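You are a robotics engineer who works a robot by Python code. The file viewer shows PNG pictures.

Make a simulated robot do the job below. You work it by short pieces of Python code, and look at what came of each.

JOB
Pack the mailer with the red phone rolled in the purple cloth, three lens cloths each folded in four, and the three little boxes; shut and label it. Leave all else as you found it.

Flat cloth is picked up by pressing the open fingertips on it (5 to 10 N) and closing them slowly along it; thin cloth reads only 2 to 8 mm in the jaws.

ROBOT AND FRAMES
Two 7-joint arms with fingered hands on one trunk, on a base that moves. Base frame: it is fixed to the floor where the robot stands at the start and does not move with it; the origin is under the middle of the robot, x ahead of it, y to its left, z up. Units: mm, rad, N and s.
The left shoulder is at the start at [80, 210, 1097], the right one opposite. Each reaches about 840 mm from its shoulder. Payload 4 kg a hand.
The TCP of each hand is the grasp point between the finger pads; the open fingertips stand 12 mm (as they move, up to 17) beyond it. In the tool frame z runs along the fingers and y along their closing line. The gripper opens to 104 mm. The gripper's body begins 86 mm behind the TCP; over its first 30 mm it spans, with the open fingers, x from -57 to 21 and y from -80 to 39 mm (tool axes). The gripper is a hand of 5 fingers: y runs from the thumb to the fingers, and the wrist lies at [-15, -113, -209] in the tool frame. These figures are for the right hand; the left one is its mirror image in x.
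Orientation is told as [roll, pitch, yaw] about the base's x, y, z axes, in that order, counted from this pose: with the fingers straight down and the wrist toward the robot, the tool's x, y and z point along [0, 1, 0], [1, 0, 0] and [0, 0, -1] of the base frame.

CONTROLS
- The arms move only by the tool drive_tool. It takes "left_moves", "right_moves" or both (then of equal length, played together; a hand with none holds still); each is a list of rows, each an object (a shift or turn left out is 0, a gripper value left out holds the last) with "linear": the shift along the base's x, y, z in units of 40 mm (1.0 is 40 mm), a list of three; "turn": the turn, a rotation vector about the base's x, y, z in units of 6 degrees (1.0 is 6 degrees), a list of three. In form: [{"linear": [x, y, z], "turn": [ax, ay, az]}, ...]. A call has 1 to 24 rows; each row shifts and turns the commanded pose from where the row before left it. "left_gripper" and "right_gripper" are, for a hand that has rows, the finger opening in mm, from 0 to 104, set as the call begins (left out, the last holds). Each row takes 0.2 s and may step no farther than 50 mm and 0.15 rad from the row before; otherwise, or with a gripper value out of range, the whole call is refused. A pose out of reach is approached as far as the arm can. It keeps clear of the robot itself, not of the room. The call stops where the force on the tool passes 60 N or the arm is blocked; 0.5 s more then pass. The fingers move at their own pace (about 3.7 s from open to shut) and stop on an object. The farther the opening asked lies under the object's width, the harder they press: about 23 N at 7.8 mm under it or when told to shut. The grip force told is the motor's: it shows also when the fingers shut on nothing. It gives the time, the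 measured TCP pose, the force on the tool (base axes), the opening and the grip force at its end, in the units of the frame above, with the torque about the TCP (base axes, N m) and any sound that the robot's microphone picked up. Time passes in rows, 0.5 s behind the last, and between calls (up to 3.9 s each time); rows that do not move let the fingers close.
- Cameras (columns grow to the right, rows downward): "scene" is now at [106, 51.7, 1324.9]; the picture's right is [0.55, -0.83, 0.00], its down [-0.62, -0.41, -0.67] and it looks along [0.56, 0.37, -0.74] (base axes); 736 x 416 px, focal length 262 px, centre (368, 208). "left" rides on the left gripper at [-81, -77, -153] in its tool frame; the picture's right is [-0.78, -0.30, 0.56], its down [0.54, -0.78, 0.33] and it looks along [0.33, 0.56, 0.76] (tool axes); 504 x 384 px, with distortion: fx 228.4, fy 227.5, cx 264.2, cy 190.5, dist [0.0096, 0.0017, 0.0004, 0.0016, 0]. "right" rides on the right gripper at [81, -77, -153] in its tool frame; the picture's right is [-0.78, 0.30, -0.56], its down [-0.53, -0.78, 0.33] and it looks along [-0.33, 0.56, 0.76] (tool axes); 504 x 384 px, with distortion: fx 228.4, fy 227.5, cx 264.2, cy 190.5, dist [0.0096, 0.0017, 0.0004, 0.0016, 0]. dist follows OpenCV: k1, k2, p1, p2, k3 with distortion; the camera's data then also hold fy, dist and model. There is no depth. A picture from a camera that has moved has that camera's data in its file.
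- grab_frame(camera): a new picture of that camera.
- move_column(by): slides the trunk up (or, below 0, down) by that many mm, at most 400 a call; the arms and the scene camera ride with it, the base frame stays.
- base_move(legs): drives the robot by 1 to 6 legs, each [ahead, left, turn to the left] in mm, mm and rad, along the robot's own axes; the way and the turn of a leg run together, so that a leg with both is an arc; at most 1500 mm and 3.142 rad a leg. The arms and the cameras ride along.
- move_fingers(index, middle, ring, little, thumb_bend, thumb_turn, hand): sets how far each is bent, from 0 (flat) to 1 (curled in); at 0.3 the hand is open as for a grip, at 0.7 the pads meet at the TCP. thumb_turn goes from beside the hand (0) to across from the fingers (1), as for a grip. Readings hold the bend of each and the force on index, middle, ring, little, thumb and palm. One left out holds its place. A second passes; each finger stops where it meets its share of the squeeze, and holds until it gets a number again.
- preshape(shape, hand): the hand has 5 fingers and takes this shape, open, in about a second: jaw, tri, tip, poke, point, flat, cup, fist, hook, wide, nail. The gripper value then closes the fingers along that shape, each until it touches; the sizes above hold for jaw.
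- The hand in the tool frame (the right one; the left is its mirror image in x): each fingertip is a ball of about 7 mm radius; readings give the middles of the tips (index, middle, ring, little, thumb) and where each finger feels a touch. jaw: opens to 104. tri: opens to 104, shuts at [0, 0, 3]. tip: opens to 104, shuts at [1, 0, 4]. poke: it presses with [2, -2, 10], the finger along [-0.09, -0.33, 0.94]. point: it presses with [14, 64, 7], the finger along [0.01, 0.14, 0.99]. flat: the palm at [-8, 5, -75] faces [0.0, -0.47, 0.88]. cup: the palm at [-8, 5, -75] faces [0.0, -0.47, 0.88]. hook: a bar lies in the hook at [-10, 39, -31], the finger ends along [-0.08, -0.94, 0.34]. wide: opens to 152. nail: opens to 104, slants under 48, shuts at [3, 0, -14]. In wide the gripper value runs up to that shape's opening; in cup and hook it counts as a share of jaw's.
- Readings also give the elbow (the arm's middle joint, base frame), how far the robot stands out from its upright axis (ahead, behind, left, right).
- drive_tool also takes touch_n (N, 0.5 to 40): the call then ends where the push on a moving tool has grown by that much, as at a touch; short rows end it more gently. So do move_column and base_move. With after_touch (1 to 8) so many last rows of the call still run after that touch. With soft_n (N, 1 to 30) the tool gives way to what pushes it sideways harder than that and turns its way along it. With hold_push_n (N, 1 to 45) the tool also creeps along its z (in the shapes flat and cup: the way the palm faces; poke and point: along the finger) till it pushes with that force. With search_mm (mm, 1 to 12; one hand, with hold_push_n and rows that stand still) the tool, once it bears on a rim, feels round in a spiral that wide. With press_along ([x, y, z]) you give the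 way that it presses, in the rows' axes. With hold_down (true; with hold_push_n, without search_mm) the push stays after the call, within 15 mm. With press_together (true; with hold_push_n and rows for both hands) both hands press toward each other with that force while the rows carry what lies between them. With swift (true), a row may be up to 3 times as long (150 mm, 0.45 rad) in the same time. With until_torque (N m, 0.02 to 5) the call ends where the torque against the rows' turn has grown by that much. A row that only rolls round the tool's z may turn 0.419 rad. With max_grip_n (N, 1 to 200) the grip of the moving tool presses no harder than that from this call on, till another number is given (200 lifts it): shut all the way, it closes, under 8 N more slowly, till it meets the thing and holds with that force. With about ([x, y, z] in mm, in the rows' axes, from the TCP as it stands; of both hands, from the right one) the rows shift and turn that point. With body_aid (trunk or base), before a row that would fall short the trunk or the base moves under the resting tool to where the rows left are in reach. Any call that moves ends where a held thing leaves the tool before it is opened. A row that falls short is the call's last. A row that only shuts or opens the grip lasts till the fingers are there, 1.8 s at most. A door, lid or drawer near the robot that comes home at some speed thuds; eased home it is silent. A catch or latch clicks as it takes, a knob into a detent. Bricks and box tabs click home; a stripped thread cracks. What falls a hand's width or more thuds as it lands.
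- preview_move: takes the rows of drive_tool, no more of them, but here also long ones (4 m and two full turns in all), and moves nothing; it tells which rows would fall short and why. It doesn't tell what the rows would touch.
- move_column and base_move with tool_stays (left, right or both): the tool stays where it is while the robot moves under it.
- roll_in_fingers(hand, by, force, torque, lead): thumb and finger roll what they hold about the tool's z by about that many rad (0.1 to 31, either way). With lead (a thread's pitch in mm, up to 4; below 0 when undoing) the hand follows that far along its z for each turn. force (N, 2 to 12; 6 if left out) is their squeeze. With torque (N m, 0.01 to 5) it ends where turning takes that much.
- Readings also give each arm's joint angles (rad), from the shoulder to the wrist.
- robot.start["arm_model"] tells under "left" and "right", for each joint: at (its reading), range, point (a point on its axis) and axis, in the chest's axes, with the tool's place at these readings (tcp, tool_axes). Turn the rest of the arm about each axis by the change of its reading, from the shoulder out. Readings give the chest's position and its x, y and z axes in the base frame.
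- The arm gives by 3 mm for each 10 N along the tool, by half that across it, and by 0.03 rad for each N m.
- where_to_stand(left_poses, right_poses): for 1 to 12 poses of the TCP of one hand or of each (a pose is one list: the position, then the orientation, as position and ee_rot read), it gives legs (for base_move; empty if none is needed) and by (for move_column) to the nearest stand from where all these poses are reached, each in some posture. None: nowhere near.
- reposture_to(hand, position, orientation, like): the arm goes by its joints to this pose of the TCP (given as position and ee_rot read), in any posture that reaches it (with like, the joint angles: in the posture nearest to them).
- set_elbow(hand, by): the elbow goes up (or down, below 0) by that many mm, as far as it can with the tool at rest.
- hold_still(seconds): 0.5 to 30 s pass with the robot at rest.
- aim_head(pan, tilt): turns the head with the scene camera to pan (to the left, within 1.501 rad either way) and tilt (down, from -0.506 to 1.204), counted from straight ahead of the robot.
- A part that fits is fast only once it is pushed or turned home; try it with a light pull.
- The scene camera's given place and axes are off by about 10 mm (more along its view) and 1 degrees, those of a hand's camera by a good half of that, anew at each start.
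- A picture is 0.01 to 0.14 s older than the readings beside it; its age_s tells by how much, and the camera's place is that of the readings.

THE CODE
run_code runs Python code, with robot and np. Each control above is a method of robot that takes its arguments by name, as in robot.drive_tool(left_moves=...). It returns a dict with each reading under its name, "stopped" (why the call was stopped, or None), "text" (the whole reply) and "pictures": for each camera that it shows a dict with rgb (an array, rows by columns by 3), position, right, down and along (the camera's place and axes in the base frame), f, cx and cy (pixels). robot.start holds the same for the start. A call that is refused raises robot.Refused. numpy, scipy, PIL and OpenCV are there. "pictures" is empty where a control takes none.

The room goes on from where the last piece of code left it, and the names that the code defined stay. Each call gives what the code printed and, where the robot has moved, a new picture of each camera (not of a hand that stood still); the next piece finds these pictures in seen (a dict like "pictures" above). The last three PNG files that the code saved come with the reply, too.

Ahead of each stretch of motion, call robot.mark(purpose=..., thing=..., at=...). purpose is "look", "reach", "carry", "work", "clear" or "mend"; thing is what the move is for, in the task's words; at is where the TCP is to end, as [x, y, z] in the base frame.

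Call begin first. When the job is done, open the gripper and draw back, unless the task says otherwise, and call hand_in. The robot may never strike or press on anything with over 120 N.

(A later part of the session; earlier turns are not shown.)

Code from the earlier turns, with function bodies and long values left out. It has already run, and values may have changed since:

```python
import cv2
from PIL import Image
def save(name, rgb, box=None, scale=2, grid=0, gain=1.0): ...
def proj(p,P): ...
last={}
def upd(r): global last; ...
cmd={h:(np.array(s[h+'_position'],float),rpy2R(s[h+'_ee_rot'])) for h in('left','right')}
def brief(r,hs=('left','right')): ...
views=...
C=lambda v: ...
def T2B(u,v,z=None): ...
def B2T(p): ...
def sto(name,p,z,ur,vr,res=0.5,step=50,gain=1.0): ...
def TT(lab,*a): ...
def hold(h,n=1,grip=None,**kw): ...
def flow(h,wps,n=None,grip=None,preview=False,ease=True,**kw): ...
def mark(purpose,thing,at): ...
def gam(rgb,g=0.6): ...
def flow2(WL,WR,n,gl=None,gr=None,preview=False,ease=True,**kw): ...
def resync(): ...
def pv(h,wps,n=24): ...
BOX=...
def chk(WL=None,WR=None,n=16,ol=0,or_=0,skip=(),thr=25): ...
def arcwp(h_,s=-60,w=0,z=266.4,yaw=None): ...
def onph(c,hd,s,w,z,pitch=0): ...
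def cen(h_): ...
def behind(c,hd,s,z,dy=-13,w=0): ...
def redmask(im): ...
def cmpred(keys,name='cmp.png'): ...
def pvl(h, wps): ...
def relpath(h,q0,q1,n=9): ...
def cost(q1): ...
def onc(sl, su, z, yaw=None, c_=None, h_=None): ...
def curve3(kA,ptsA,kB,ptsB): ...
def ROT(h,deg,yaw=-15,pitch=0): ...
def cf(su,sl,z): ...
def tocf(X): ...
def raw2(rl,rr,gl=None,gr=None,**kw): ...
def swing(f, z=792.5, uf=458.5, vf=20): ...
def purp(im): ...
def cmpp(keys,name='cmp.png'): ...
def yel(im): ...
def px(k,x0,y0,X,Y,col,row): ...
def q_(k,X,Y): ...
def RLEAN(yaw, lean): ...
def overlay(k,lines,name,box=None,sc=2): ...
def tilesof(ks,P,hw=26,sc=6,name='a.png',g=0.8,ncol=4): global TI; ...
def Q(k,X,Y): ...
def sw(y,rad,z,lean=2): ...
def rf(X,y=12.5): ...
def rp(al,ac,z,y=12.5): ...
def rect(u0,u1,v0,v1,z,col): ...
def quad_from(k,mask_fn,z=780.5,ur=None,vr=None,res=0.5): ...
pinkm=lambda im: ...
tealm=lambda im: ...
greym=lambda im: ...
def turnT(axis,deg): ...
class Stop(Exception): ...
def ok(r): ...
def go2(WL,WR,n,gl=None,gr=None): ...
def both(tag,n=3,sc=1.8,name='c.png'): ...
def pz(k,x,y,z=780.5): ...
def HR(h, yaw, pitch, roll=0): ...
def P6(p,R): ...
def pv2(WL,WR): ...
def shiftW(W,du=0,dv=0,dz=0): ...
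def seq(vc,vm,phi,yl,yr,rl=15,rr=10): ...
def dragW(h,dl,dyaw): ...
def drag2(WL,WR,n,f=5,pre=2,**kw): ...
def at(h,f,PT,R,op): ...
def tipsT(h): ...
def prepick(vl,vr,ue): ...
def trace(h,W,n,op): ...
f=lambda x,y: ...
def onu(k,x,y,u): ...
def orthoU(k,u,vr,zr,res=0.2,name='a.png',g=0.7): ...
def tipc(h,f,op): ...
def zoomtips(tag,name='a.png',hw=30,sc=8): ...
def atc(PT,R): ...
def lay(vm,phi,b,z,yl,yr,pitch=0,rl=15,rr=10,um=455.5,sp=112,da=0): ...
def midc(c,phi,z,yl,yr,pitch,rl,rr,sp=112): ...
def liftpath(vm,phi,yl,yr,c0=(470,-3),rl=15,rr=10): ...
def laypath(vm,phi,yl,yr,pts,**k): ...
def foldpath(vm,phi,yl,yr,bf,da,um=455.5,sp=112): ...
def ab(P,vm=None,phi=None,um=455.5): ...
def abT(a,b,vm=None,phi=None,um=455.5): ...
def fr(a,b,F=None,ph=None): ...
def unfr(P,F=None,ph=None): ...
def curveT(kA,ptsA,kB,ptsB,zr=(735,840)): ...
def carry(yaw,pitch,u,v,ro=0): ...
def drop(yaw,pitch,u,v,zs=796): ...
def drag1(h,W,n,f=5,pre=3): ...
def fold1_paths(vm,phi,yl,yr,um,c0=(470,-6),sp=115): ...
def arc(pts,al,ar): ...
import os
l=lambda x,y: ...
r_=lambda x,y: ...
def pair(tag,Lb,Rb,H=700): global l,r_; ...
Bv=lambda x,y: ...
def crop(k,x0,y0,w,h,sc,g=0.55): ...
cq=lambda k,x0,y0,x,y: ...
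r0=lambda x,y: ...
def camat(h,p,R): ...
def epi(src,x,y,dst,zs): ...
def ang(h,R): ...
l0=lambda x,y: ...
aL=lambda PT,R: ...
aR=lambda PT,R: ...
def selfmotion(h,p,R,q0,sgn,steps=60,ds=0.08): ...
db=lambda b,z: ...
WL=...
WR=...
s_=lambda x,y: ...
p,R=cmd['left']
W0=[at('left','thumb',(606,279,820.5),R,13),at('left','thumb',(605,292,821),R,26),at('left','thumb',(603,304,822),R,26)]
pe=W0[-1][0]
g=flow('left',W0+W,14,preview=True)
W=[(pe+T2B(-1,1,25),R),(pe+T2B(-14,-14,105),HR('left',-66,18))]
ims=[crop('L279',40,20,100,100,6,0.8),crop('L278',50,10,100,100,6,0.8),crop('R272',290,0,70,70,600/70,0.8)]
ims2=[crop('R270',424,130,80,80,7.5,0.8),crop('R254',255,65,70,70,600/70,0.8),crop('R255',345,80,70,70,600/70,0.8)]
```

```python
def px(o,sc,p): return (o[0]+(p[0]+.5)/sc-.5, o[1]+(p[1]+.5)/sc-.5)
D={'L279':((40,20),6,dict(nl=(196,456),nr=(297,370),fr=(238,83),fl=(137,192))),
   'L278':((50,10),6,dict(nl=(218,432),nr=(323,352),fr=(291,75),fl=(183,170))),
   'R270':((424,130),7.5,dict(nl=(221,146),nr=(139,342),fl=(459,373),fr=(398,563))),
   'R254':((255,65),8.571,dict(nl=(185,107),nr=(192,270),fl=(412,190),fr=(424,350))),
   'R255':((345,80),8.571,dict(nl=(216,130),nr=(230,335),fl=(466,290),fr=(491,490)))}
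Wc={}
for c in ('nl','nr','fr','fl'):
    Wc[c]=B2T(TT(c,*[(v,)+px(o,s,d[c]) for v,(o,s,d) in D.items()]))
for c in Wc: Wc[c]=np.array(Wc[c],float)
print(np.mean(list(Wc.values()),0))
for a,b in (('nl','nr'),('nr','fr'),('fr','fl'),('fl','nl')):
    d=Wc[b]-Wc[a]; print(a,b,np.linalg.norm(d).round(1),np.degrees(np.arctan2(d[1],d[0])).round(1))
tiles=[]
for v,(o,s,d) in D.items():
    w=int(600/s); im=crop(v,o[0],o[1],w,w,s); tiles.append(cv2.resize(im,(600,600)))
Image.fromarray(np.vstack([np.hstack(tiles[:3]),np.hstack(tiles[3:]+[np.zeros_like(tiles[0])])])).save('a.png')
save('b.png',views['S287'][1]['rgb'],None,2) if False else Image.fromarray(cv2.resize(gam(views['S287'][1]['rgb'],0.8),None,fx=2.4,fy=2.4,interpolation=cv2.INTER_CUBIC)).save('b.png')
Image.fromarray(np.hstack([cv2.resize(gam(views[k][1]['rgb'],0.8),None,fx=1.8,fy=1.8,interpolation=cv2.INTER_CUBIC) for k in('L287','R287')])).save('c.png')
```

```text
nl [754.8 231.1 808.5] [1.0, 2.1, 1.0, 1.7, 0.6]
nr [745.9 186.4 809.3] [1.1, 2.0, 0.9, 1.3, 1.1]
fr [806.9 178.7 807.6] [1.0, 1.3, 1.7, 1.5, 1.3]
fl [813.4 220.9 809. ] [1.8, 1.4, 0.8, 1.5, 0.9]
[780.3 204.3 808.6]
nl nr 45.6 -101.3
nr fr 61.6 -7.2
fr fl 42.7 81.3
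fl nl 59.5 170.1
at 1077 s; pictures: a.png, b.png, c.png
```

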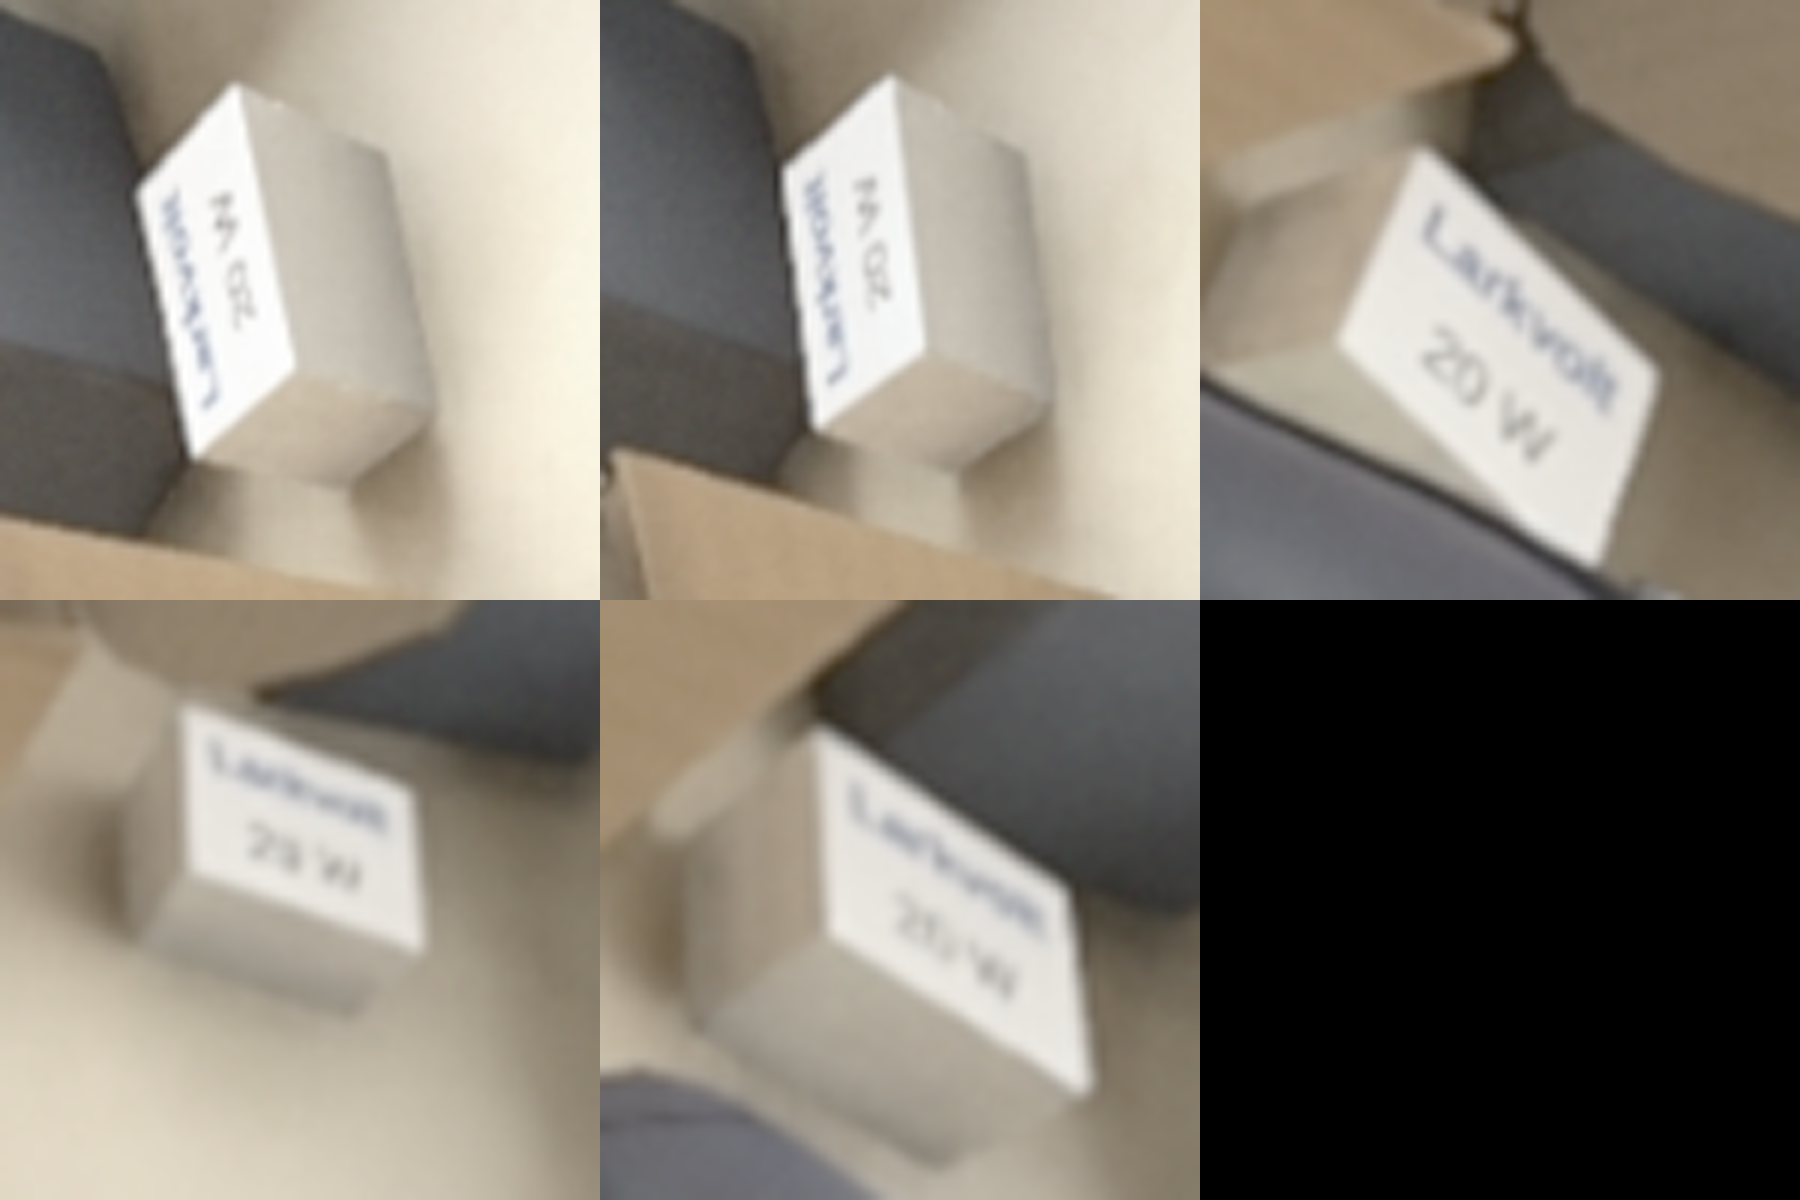

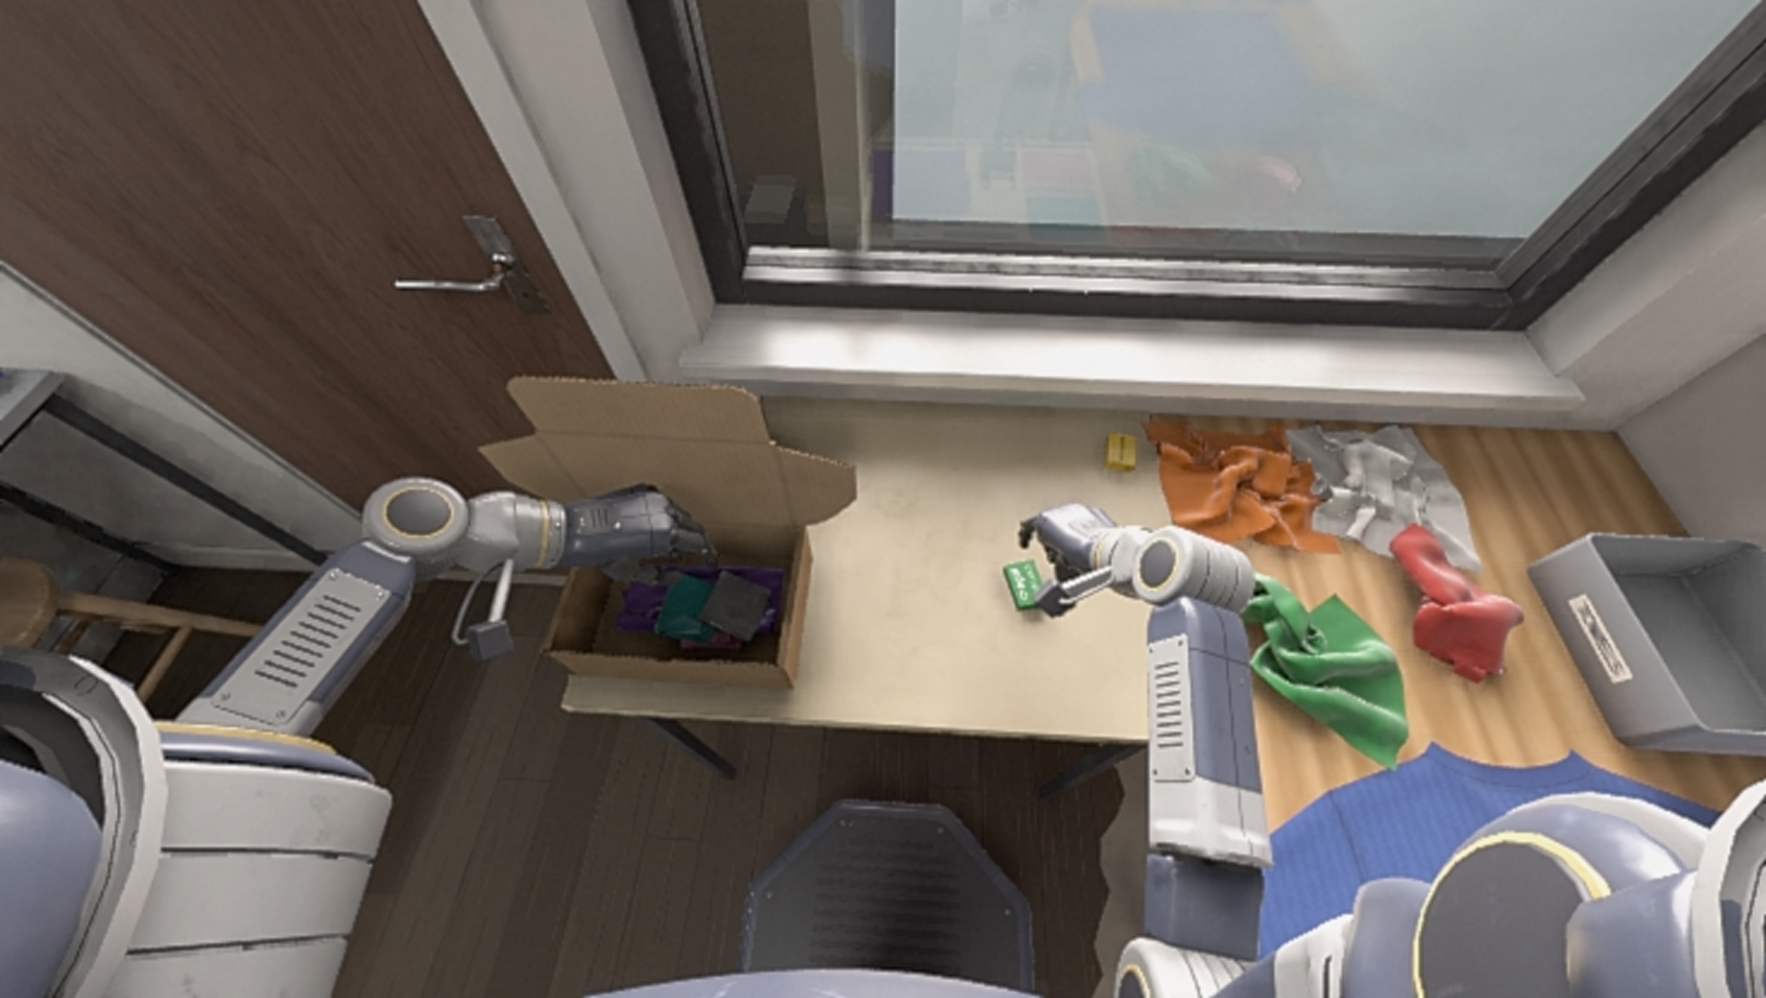

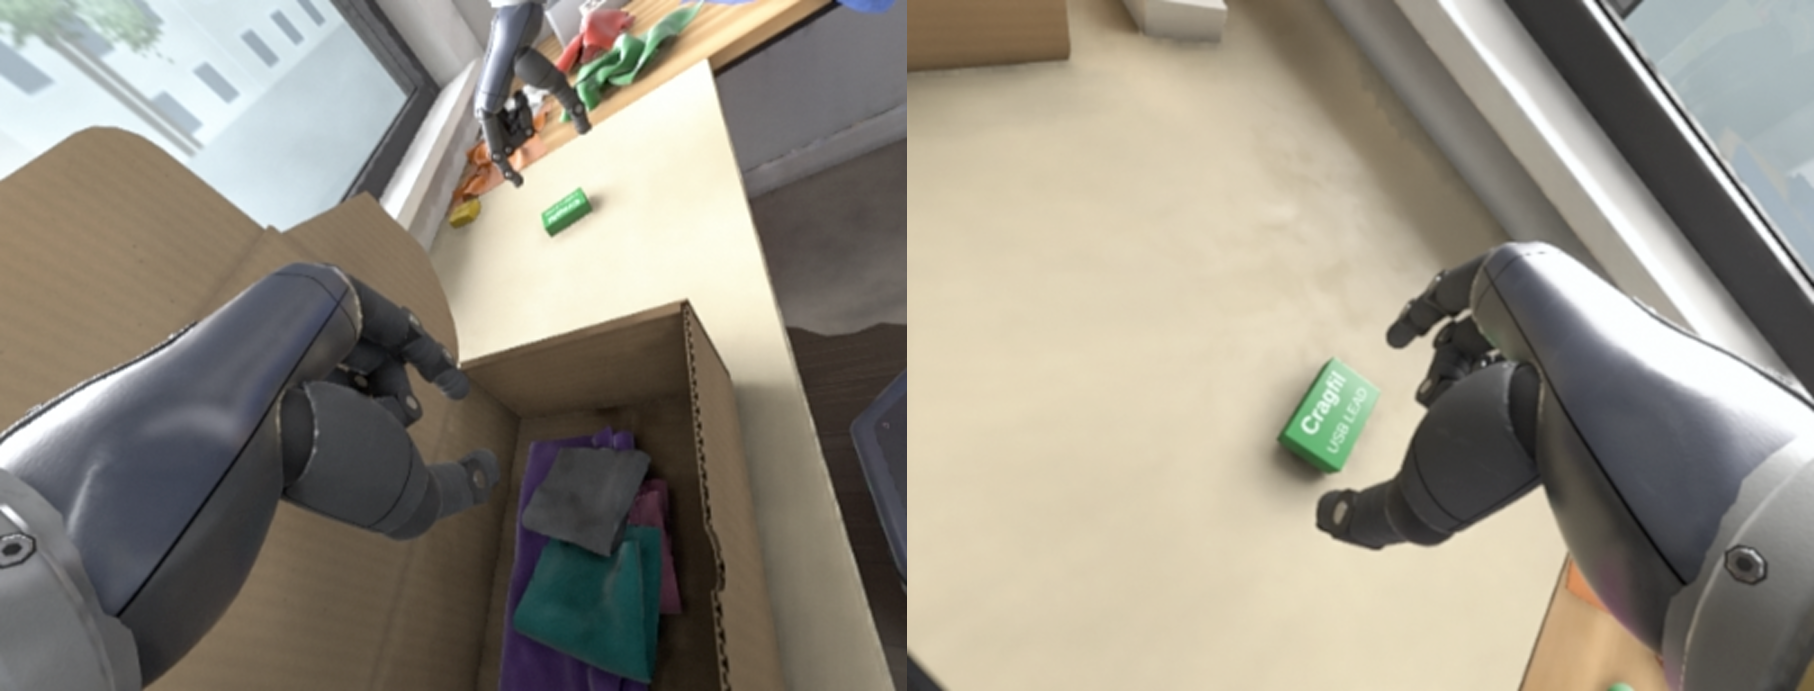

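```python
ks=['L61','R61','L113','L114','R105','R140','R145','R178','R219','R266','L279','R255']
tiles=[]
for k in ks:
    im=gam(views[k][1]['rgb'],0.65).copy()
    c=C(k)
    x,y=proj(c,T2B(790,310,820))
    x0=int(np.clip(x-90,0,504-180)); y0=int(np.clip(y-80,0,384-160))
    t=cv2.resize(im[y0:y0+160,x0:x0+180],None,fx=2.7,fy=2.7,interpolation=cv2.INTER_CUBIC)
    cv2.putText(t,'%s %d,%d'%(k,x0,y0),(5,20),0,0.7,(255,255,0),2); tiles.append(t)
    print(k,B2T(c['position']) if isinstance(c,dict) else '',x0,y0)
Image.fromarray(np.vstack([np.hstack(tiles[i:i+4]) for i in (0,4,8)])).save('a.png')
```

```text
Traceback (most recent call last):
  File "code516", line 6, in <module>
    x,y=proj(c,T2B(790,310,820))
    ^^^
ValueError: not enough values to unpack (expected 2, got 1)
at 1077 s; pictures: none, as the robot has not moved
```

```python
tiles=[]
for k in ks:
    im=gam(views[k][1]['rgb'],0.65).copy()
    c=C(k)
    x,y=np.array(proj(c,T2B(790,310,820))).ravel()[:2]
    x0=int(np.clip(x-90,0,504-180)); y0=int(np.clip(y-80,0,384-160))
    t=cv2.resize(im[y0:y0+160,x0:x0+180],None,fx=2.7,fy=2.7,interpolation=cv2.INTER_CUBIC)
    cv2.putText(t,'%s %d,%d'%(k,x0,y0),(5,20),0,0.7,(255,255,0),2); tiles.append(t)
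    print(k,B2T(views[k][1]['position']),x0,y0)
Image.fromarray(np.vstack([np.hstack(tiles[i:i+4]) for i in (0,4,8)])).save('a.png')
```

```text
L61 [ 631.8  -51.5 1176.2] 133 224
R61 [ 648.4 -134.1 1204.6] 19 167
L113 [ 585.2 -116.2  958. ] 0 99
L114 [ 588.6 -129.2  983.2] 0 122
R105 [712.8  51.5 975.7] 96 0
R140 [ 497.2 -145.7  991.4] 308 38
R145 [ 520.9 -136.5  967.5] 315 40
R178 [ 512.6 -132.   973.6] 316 44
R219 [ 509.  -127.   972.8] 317 47
R266 [ 509.5 -128.1  975.4] 317 48
L279 [518.  -62.5 961. ] 0 21
R255 [504.4 -11.5 962.1] 292 0
at 1077 s; pictures: a.png
```

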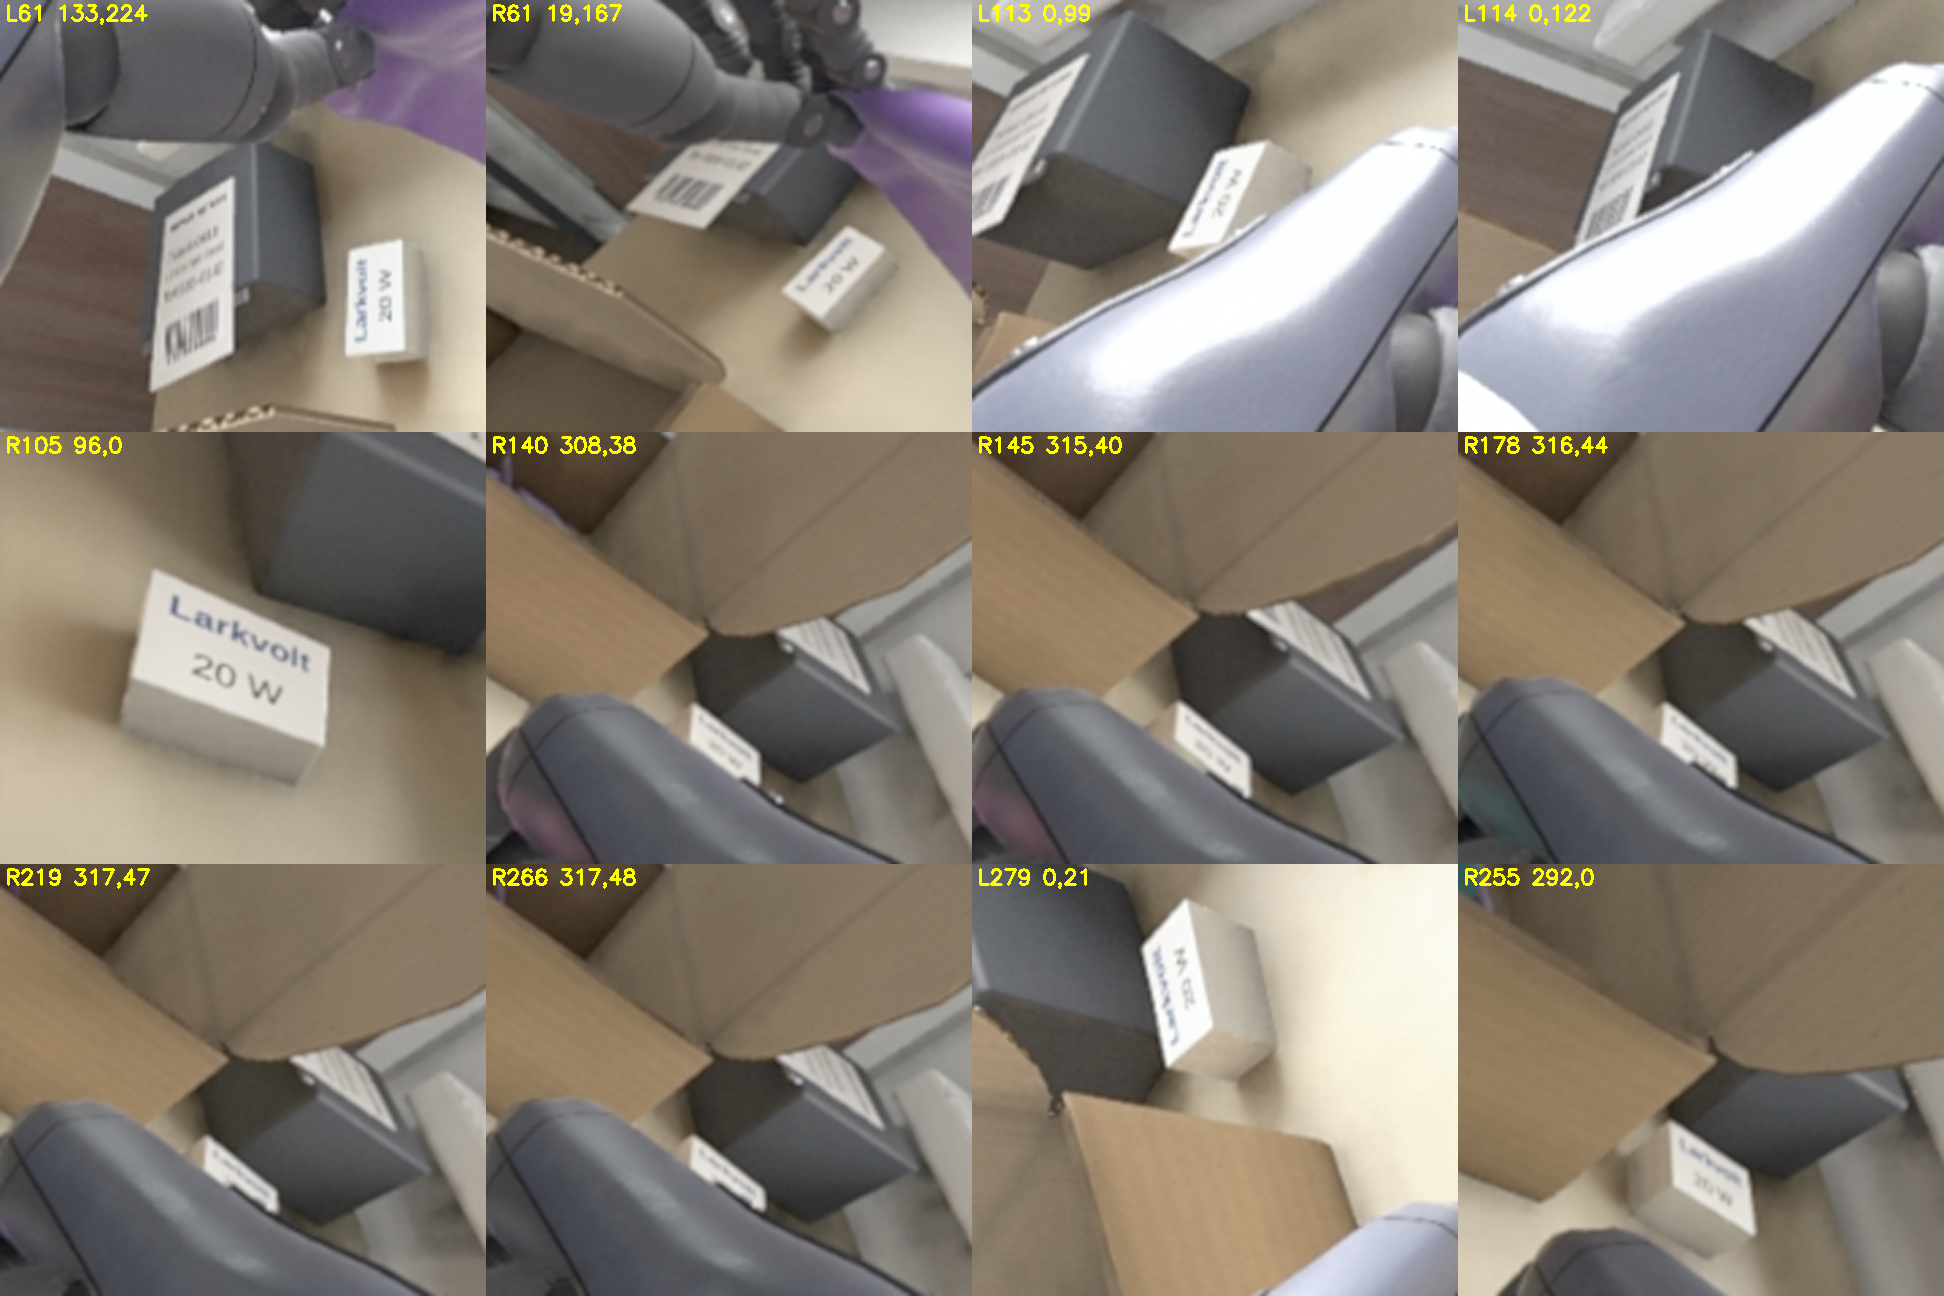

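```python
O={'L61':(133,224),'R61':(19,167),'L113':(0,99),'L114':(0,122),'R105':(96,0),'R140':(308,38),'R266':(317,48)}
def t_(lab,*a): return B2T(TT(lab,*[(v,)+px(O[v],2.7,(x,y)) for v,x,y in a]))
t_('disp nr bottom',('L61',325,300),('R61',320,241),('R105',258,158))
t_('disp fr bottom',('R105',465,223),('R140',314,348),('L113',278,92))
t_('disp fr top',('L61',262,143),('R140',411,295),('L113',163,15))
t_('disp nr top',('L61',252,275),('R61',284,195),('L113',88,150))
t_('label nl',('L61',150,390),('R61',142,209))
t_('label nr',('L61',233,352),('R61',222,228),('L113',33,215))
t_('label fr',('L61',233,178),('R140',382,260),('L113',116,55))
for z in (870,880): print(z,[B2T(pz('L61',*px(O['L61'],2.7,p),z)) if False else pz('L61',*px(O['L61'],2.7,p),z) for p in ((150,390),(233,352),(233,178),(163,210))])
```

```text
disp nr bottom [803.9 273.9 775.6] [2.7, 2.4, 0.7]
disp fr bottom [905.9 272.3 781.1] [3.6, 2.1, 3.7]
disp fr top [891.7 257.7 856.1] [1.2, 2.2, 2.5]
disp nr top [802.  267.2 851.4] [3.6, 4.9, 1.4]
label nl [768.8 390.9 832.4] [0.1, 0.1]
label nr [764.2 282.7 854.4] [3.3, 2.3, 1.2]
label fr [876.1 288.8 855.6] [0.9, 1.4, 0.9]
870 [array([754. , 342.5, 870. ]), array([755.3, 268.5, 870. ]), array([864.7, 274.2, 870. ]), array([870.4, 352. , 870. ])]
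880 [array([750.1, 329.6, 880. ]), array([751.3, 258. , 880. ]), array([857.1, 263.5, 880. ]), array([862.7, 338.7, 880. ])]
at 1077 s; pictures: none, as the robot has not moved
```

```python
BOX['disp']=((798,902),(264,390),(780,860)); BOX['label']=((762,880),(282,378),(850,860))
def boxpts(c,L,W,H,hd,z0=780):
    a=np.radians(hd); e=np.array([np.cos(a),np.sin(a)]); n=np.array([-e[1],e[0]])
    return [T2B(*(np.array(c)+s*e*L/2+t*n*W/2),z) for z in (z0+H,z0) for s,t in ((-1,-1),(1,-1),(1,1),(-1,1))]
def overlay(k,P,sc=6,pad=30,g=0.7,col=(255,0,255)):
    uv=proj(C(k),P); x0,y0=np.maximum(uv.min(0)-pad,0).astype(int); x1,y1=(uv.max(0)+pad).astype(int)
    im=cv2.resize(gam(views[k][1]['rgb'][y0:y1,x0:x1],g),None,fx=sc,fy=sc,interpolation=cv2.INTER_CUBIC).copy()
    for x,y in uv: cv2.circle(im,(int((x-x0+.5)*sc),int((y-y0+.5)*sc)),3,col,-1)
    return im
Image.fromarray(overlay('R287',boxpts((662.7,-108),59,39,16.5,15))).save('a.png')
print(tipsT('right')); print(last['text'][-1500:])
WL=[(T2B(560,360,975),HR('left',-66,20)),(T2B(500,490,975),HR('left',-62,25))]
WR=[(T2B(658,-109,835),HR('right',17,0,2)),(T2B(662.7,-108,793),HR('right',15,0,0))]
flow2(WL,WR,12,preview=True); chk(WL,WR,12,28,76)
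```

```text
(array([681. , -95. , 864.4]), array([ 598.7, -128.4,  864.9]))
Traceback (most recent call last):
  File "code519", line 11, in <module>
    print(tipsT('right')); print(last['text'][-1500:])
                                 ~~~~^^^^^^^^
KeyError: 'text'
at 1077 s; pictures: a.png
```

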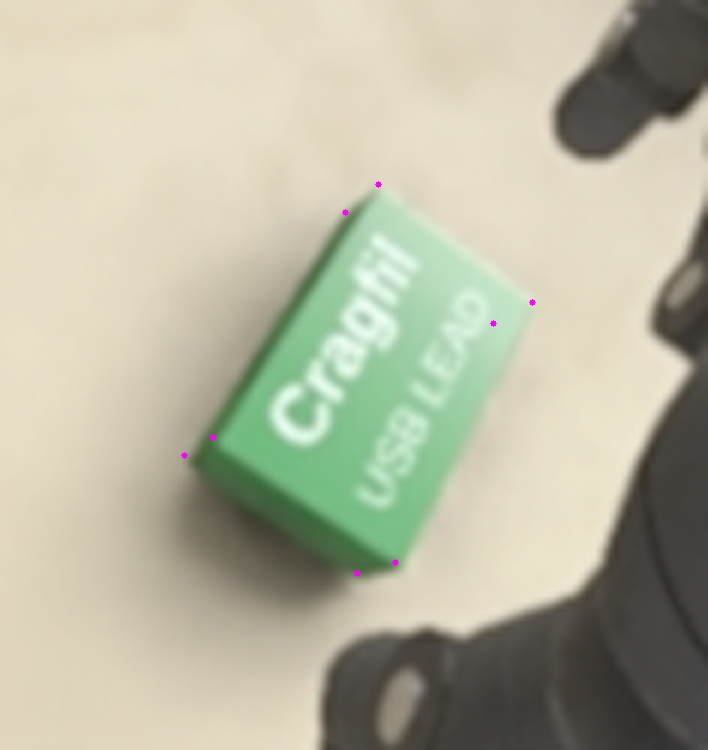

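```python
print([ (k,last[k]) for k in last if 'stand' in k or 'base' in k or 'robot' in k])
WL=[(T2B(560,360,975),HR('left',-66,20)),(T2B(500,490,975),HR('left',-62,25))]
WR=[(T2B(659,-109,835),HR('right',17,0,2)),(T2B(663.5,-108,793),HR('right',15,0,0))]
flow2(WL,WR,12,preview=True); chk(WL,WR,12,28,76)
```

```text
[('robot x, y, heading', [199.8, 69.0, 0.115]), ('stands out', [490.0, 270.0, 500.0, 300.0])]
max step 24 mm 0.018 rad: every row is in reach
hand-hand min (282, 7, 25) row 0 | tcp dist [395, 430, 478, 524, 570, 617, 646]
   left {'lid': ((23, 13), 0)}
   right {'table': ((2, 0), 12)}
at 1077 s; pictures: scene
```

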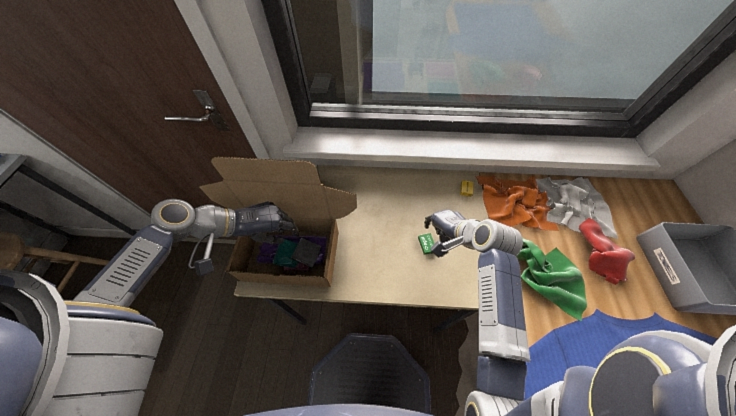

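```python
mark('reach','green little box',WR[-1][0])
r=ok(flow2(WL,WR,10,gr=76))
both(288); print(tipsT('right'))
```

```text
t 1080.1 stopped: None
left pos [441.2, 542.5, 975.5] rot [0.0, -0.438, -0.972] F [1.7, 0.6, 1.0] T [-0.1, 0.16, -0.2] open 28.6 grip 0.0 ff [0.1, 0.0, 0.0, 0.0, 0.0, 0.0] elb [130.0, 501.0, 1164.0]
right pos [671.5, -34.6, 793.2] rot [0.003, 0.0, 0.373] F [-0.4, -0.6, 1.3] T [-0.04, 0.18, 0.19] open 73.6 grip 0.2 ff [0.0, 0.0, 0.0, 0.0, 0.0, 0.0] elb [274.0, -130.0, 1035.0]
  > left joints allow a turn about the tool's z of: [1.396, -4.363]
  > right joints allow a turn about the tool's z of: [2.967, -2.967]
   left T: [498.1 490.8 975.5] q [-1.234, -0.97, 1.621, 1.154, 2.044, -1.674, -1.848]
   right T: [ 663.6 -108.1  793.2] q [0.412, -0.03, -0.424, 1.422, 0.206, -0.775, -0.351]
(array([706.1, -96.5, 789.2]), array([ 619.4, -120.1,  790.1]))
at 1080 s; pictures: scene, right, left, c.png
```

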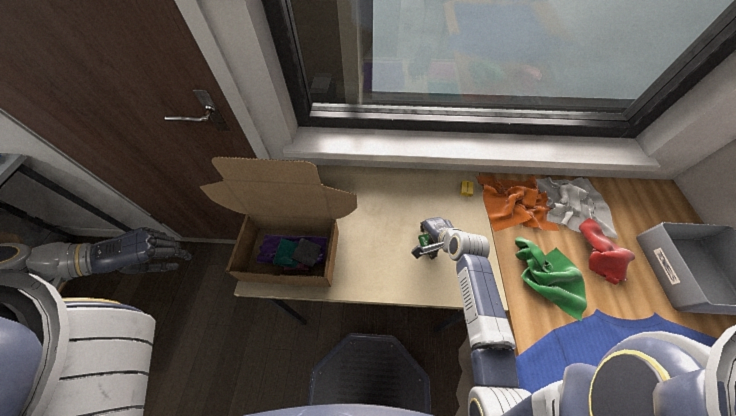

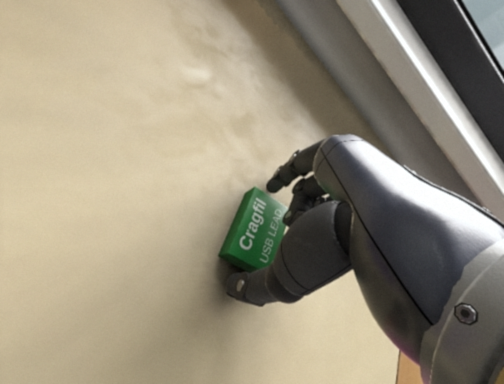

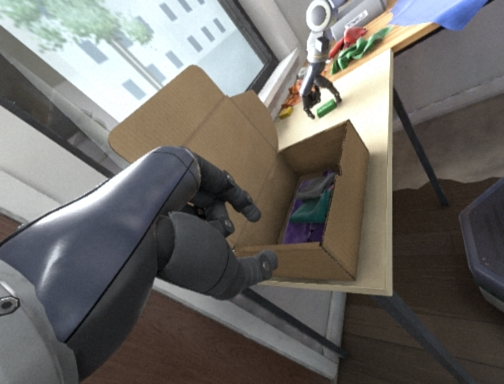

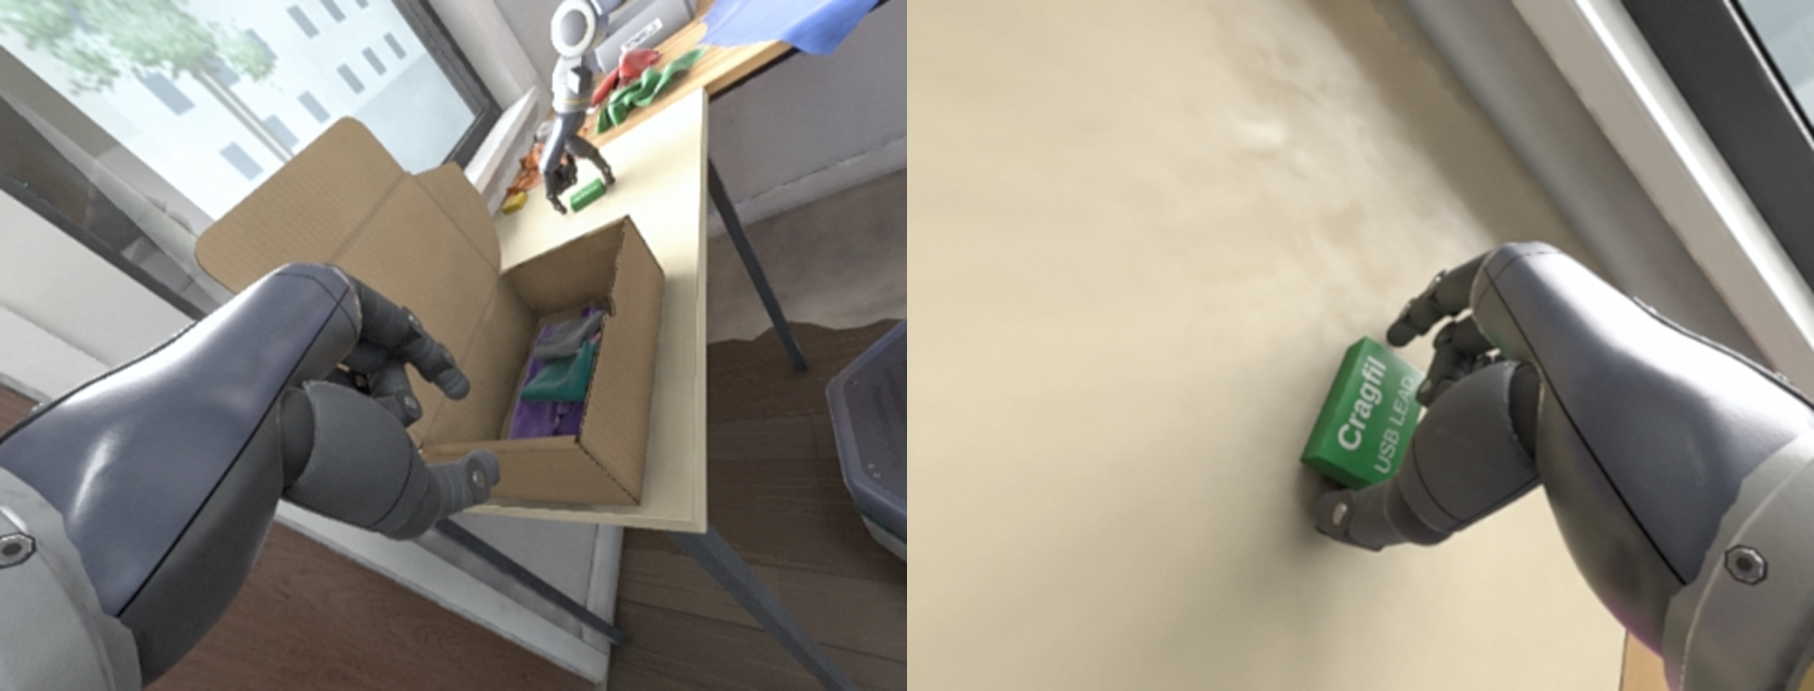

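```python
mark('carry','green little box',T2B(615,374,808))
r=hold('right',4,grip=40,max_grip_n=5)
r=hold('right',2); print(tipsT('right'))
if 52<last['right_opening']<64 if 'right_opening' in last else True:
    W=[(T2B(662,-106,830),HR('right',15,0,0)),(T2B(600,0,905),HR('right',18,0,0)),(T2B(520,110,935),HR('right',20,0,0))]
    flow('right',W,14,preview=True); chk(None,W,14,28,60)
print([k for k in last if k.startswith('right')])
```

```text
t 1082.2 stopped: None
right pos [671.6, -34.4, 793.3] rot [0.003, 0.0, 0.373] F [-0.5, -0.6, 1.7] T [-0.05, 0.15, 0.18] open 55.4 grip 5.4 ff [4.2, 0.0, 0.1, 0.0, 4.3, 0.0] elb [274.0, -130.0, 1035.0]
  > right joints allow a turn about the tool's z of: [2.967, -2.967]
t 1082.7 stopped: None
right pos [671.6, -34.4, 793.2] rot [0.003, 0.0, 0.373] F [-0.4, -0.6, 1.7] T [-0.06, 0.16, 0.18] open 55.4 grip 5.3 ff [4.3, 0.1, 0.0, 0.1, 4.3, 0.1] elb [274.0, -130.0, 1035.0]
  > right joints allow a turn about the tool's z of: [2.967, -2.967]
(array([695.5, -99. , 789.5]), array([ 628. , -117.6,  790.6]))
14 rows, max step 30 mm 0.009 rad: every row is in reach
hand-hand min (279, 7, 25) row 14 | tcp dist [646, 634, 602, 548, 498, 453, 409, 383]
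   left {}
   right {'table': ((2, 0), 0)}
['right_position', 'right_ee_rot', 'right_contact_force', 'right_wrist_torque', 'right_opening', 'right_grip_force', 'right_shape', 'right_bend', 'right_finger forces', 'right_fingertips', 'right_joint angles', 'right_elbow', "right joints allow a turn about the tool's z of", 'right_touch', 'right_mean force', 'right hand out of reach, approached as far as the arm can']
at 1083 s; pictures: scene, right
```

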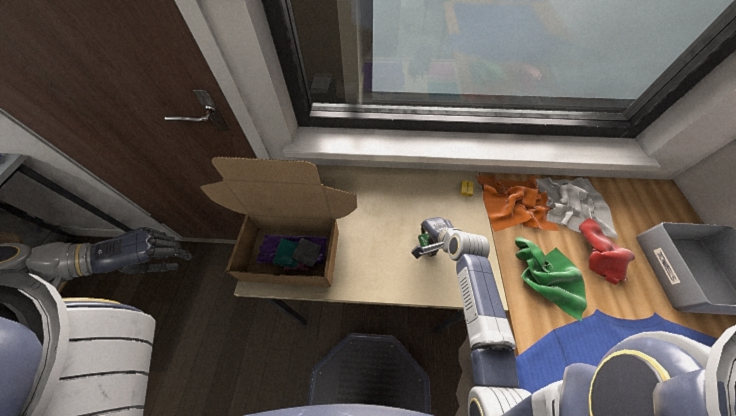

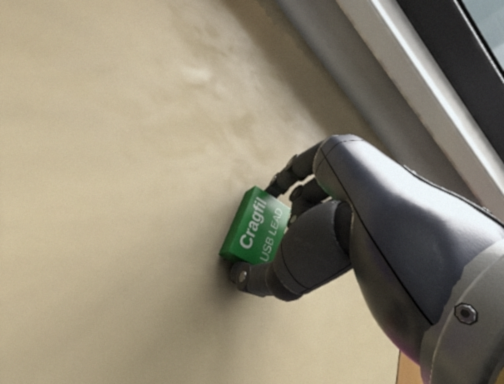

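```python
W=[(T2B(662,-106,830),HR('right',15,0,0)),(T2B(590,-10,905),HR('right',18,0,0)),(T2B(500,90,935),HR('right',20,0,0))]
r=flow('right',W,12)
if not r['stopped'] and last['right_opening']>50:
    r=upd(robot.base_move(legs=[[94,63,0]])); brief(r); resync(); print(B2T([*last['robot x, y, heading'][:2],0]),last['robot x, y, heading'])
both(289)
for h in cmd: print(h,B2T(cmd[h][0]),ang(h,cmd[h][1]))
```

```text
t 1085.5 stopped: None
right pos [486.8, 143.4, 935.6] rot [-0.003, -0.002, 0.457] F [-1.5, -1.4, -0.4] T [0.17, -0.09, 0.16] open 55.4 grip 5.4 ff [4.2, 0.0, 0.0, 0.1, 4.3, 0.0] elb [210.0, -142.0, 1049.0]
  > right joints allow a turn about the tool's z of: [0.873, -4.363]
   T: [499.6  89.1 935.6] q [0.168, -0.276, -1.038, 1.983, -0.525, -1.244, 0.454]
t 1087.3 stopped: None
left pos [528.2, 616.2, 975.2] rot [0.0, -0.438, -0.972] F [1.7, 0.0, 0.1] T [-0.13, 0.23, -0.24] open 28.6 grip 0.0 ff [0.1, 0.1, 0.0, 0.0, 0.0, 0.1] elb [217.0, 575.0, 1164.0]
right pos [574.2, 216.9, 935.5] rot [-0.002, 0.0, 0.457] F [-1.8, 0.2, 0.5] T [-0.25, -0.15, 0.09] open 55.5 grip 5.3 ff [4.4, 0.1, 0.0, 0.1, 4.4, 0.0] elb [296.0, -68.0, 1049.0]
[302.5 110.7   0. ] [288.5, 143.2, 0.109]
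left [592.6 554.5 975.2] [-62.   25.1  -0. ]
right [594.5 152.6 935.5] [19.9 -0.  -0.1]
at 1087 s; pictures: scene, right, left, c.png
```

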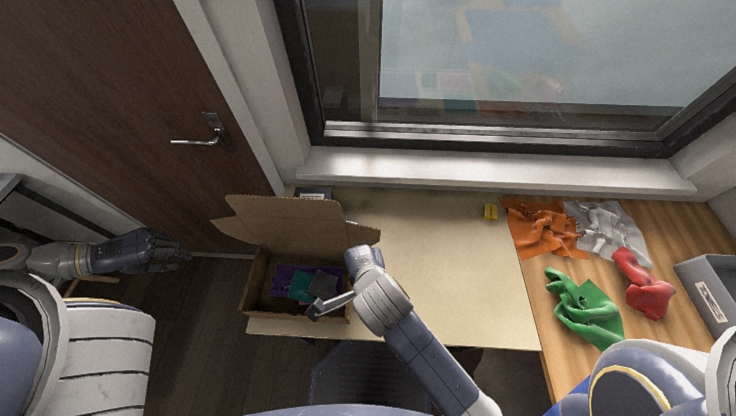

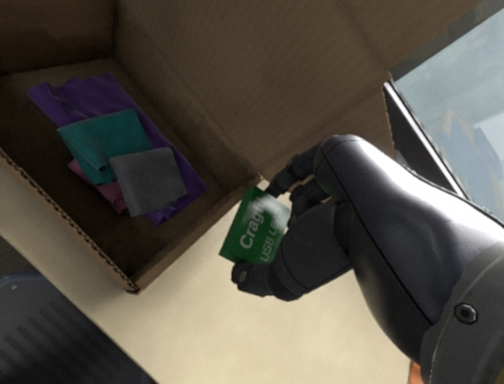

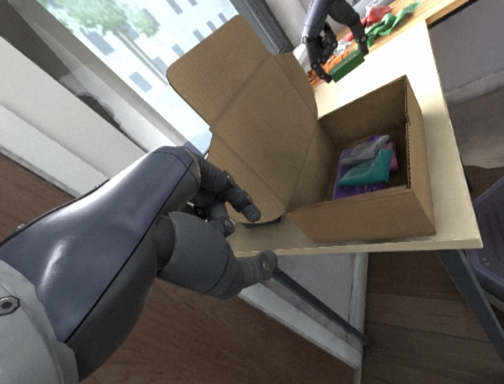

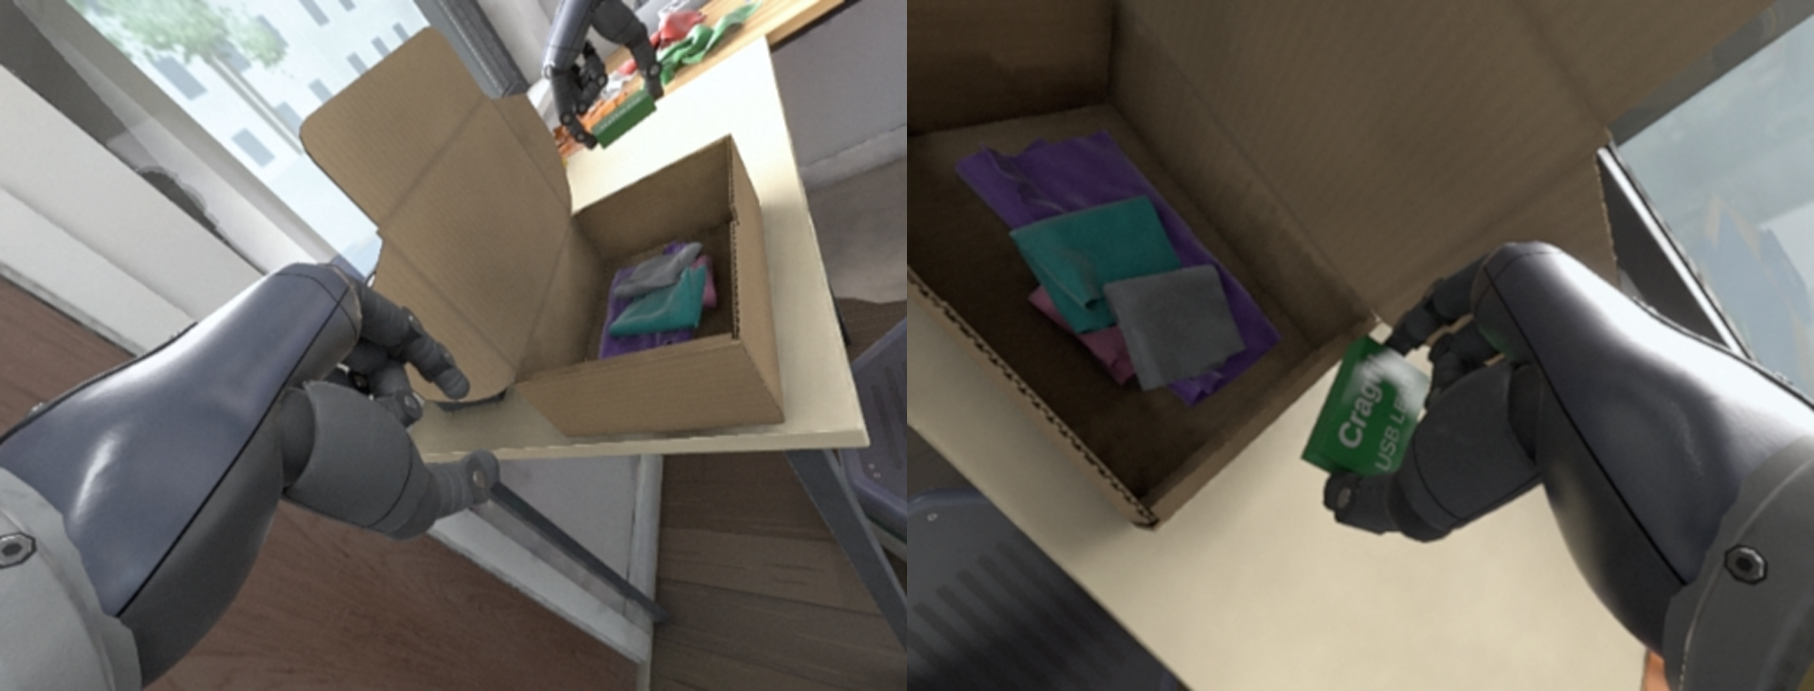

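```python
sto('a.png',C('R289'),802,(500,700),(170,450),0.3,20,2.2)
Rg=HR('right',10,0,0)
W=[(T2B(598,280,925),HR('right',16)),(T2B(606,365,880),HR('right',11)),(T2B(609,372,835),Rg)]
flow('right',W,12,preview=True); chk(None,W+[(T2B(609,372,808),Rg)],14,28,70)
print(pv('right',W+[(T2B(609,372,805),Rg)]))
```

```text
Traceback (most recent call last):
  File "code524", line 3, in <module>
    W=[(T2B(598,280,925),HR('right',16)),(T2B(606,365,880),HR('right',11)),(T2B(609,372,835),Rg)]
                         ~~^^^^^^^^^^^^
TypeError: HR() missing 1 required positional argument: 'pitch'
at 1087 s; pictures: a.png
```

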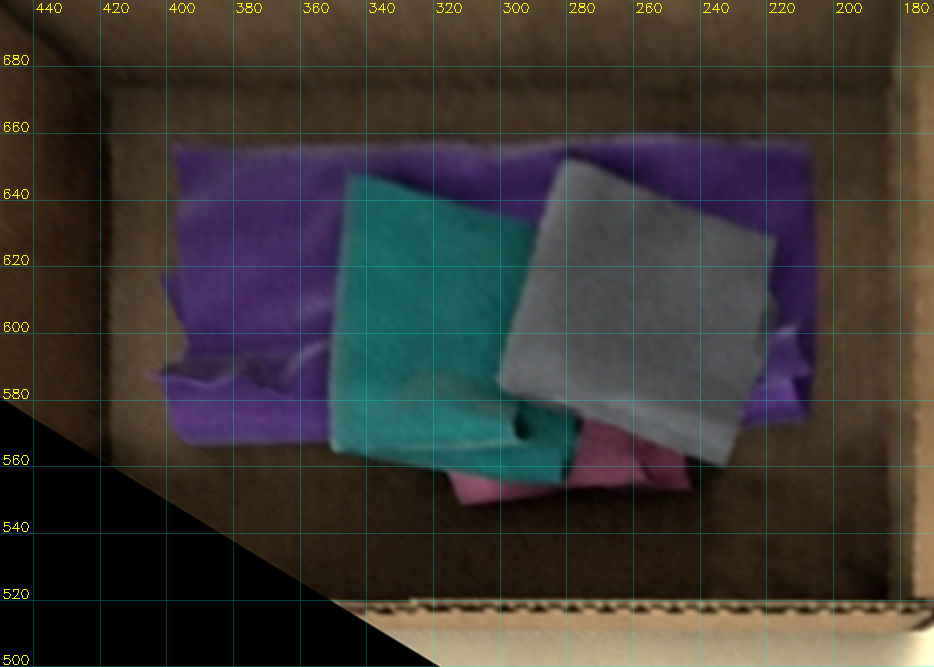

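```python
Rg=HR('right',6,0,0)
W=[(T2B(598,280,928),HR('right',14,0)),(T2B(606,367,885),HR('right',8,0)),(T2B(609,374,830),Rg)]
flow('right',W,12,preview=True); chk(None,W+[(T2B(609,374,808),Rg)],14,28,70)
print(pv('right',W+[(T2B(609,374,803),Rg)]))
```

```text
12 rows, max step 31 mm 0.028 rad: every row is in reach
hand-hand min (74, 6, 25) row 12 | tcp dist [404, 367, 320, 276, 229, 209, 228, 247]
   left {}
   right {'back': ((0, 12), 12), 'lid': ((2, 12), 11), 'dustR': ((8, 12), 0), 'table': ((16, 0), 14)}
every row is in reach
at 1087 s; pictures: scene
```

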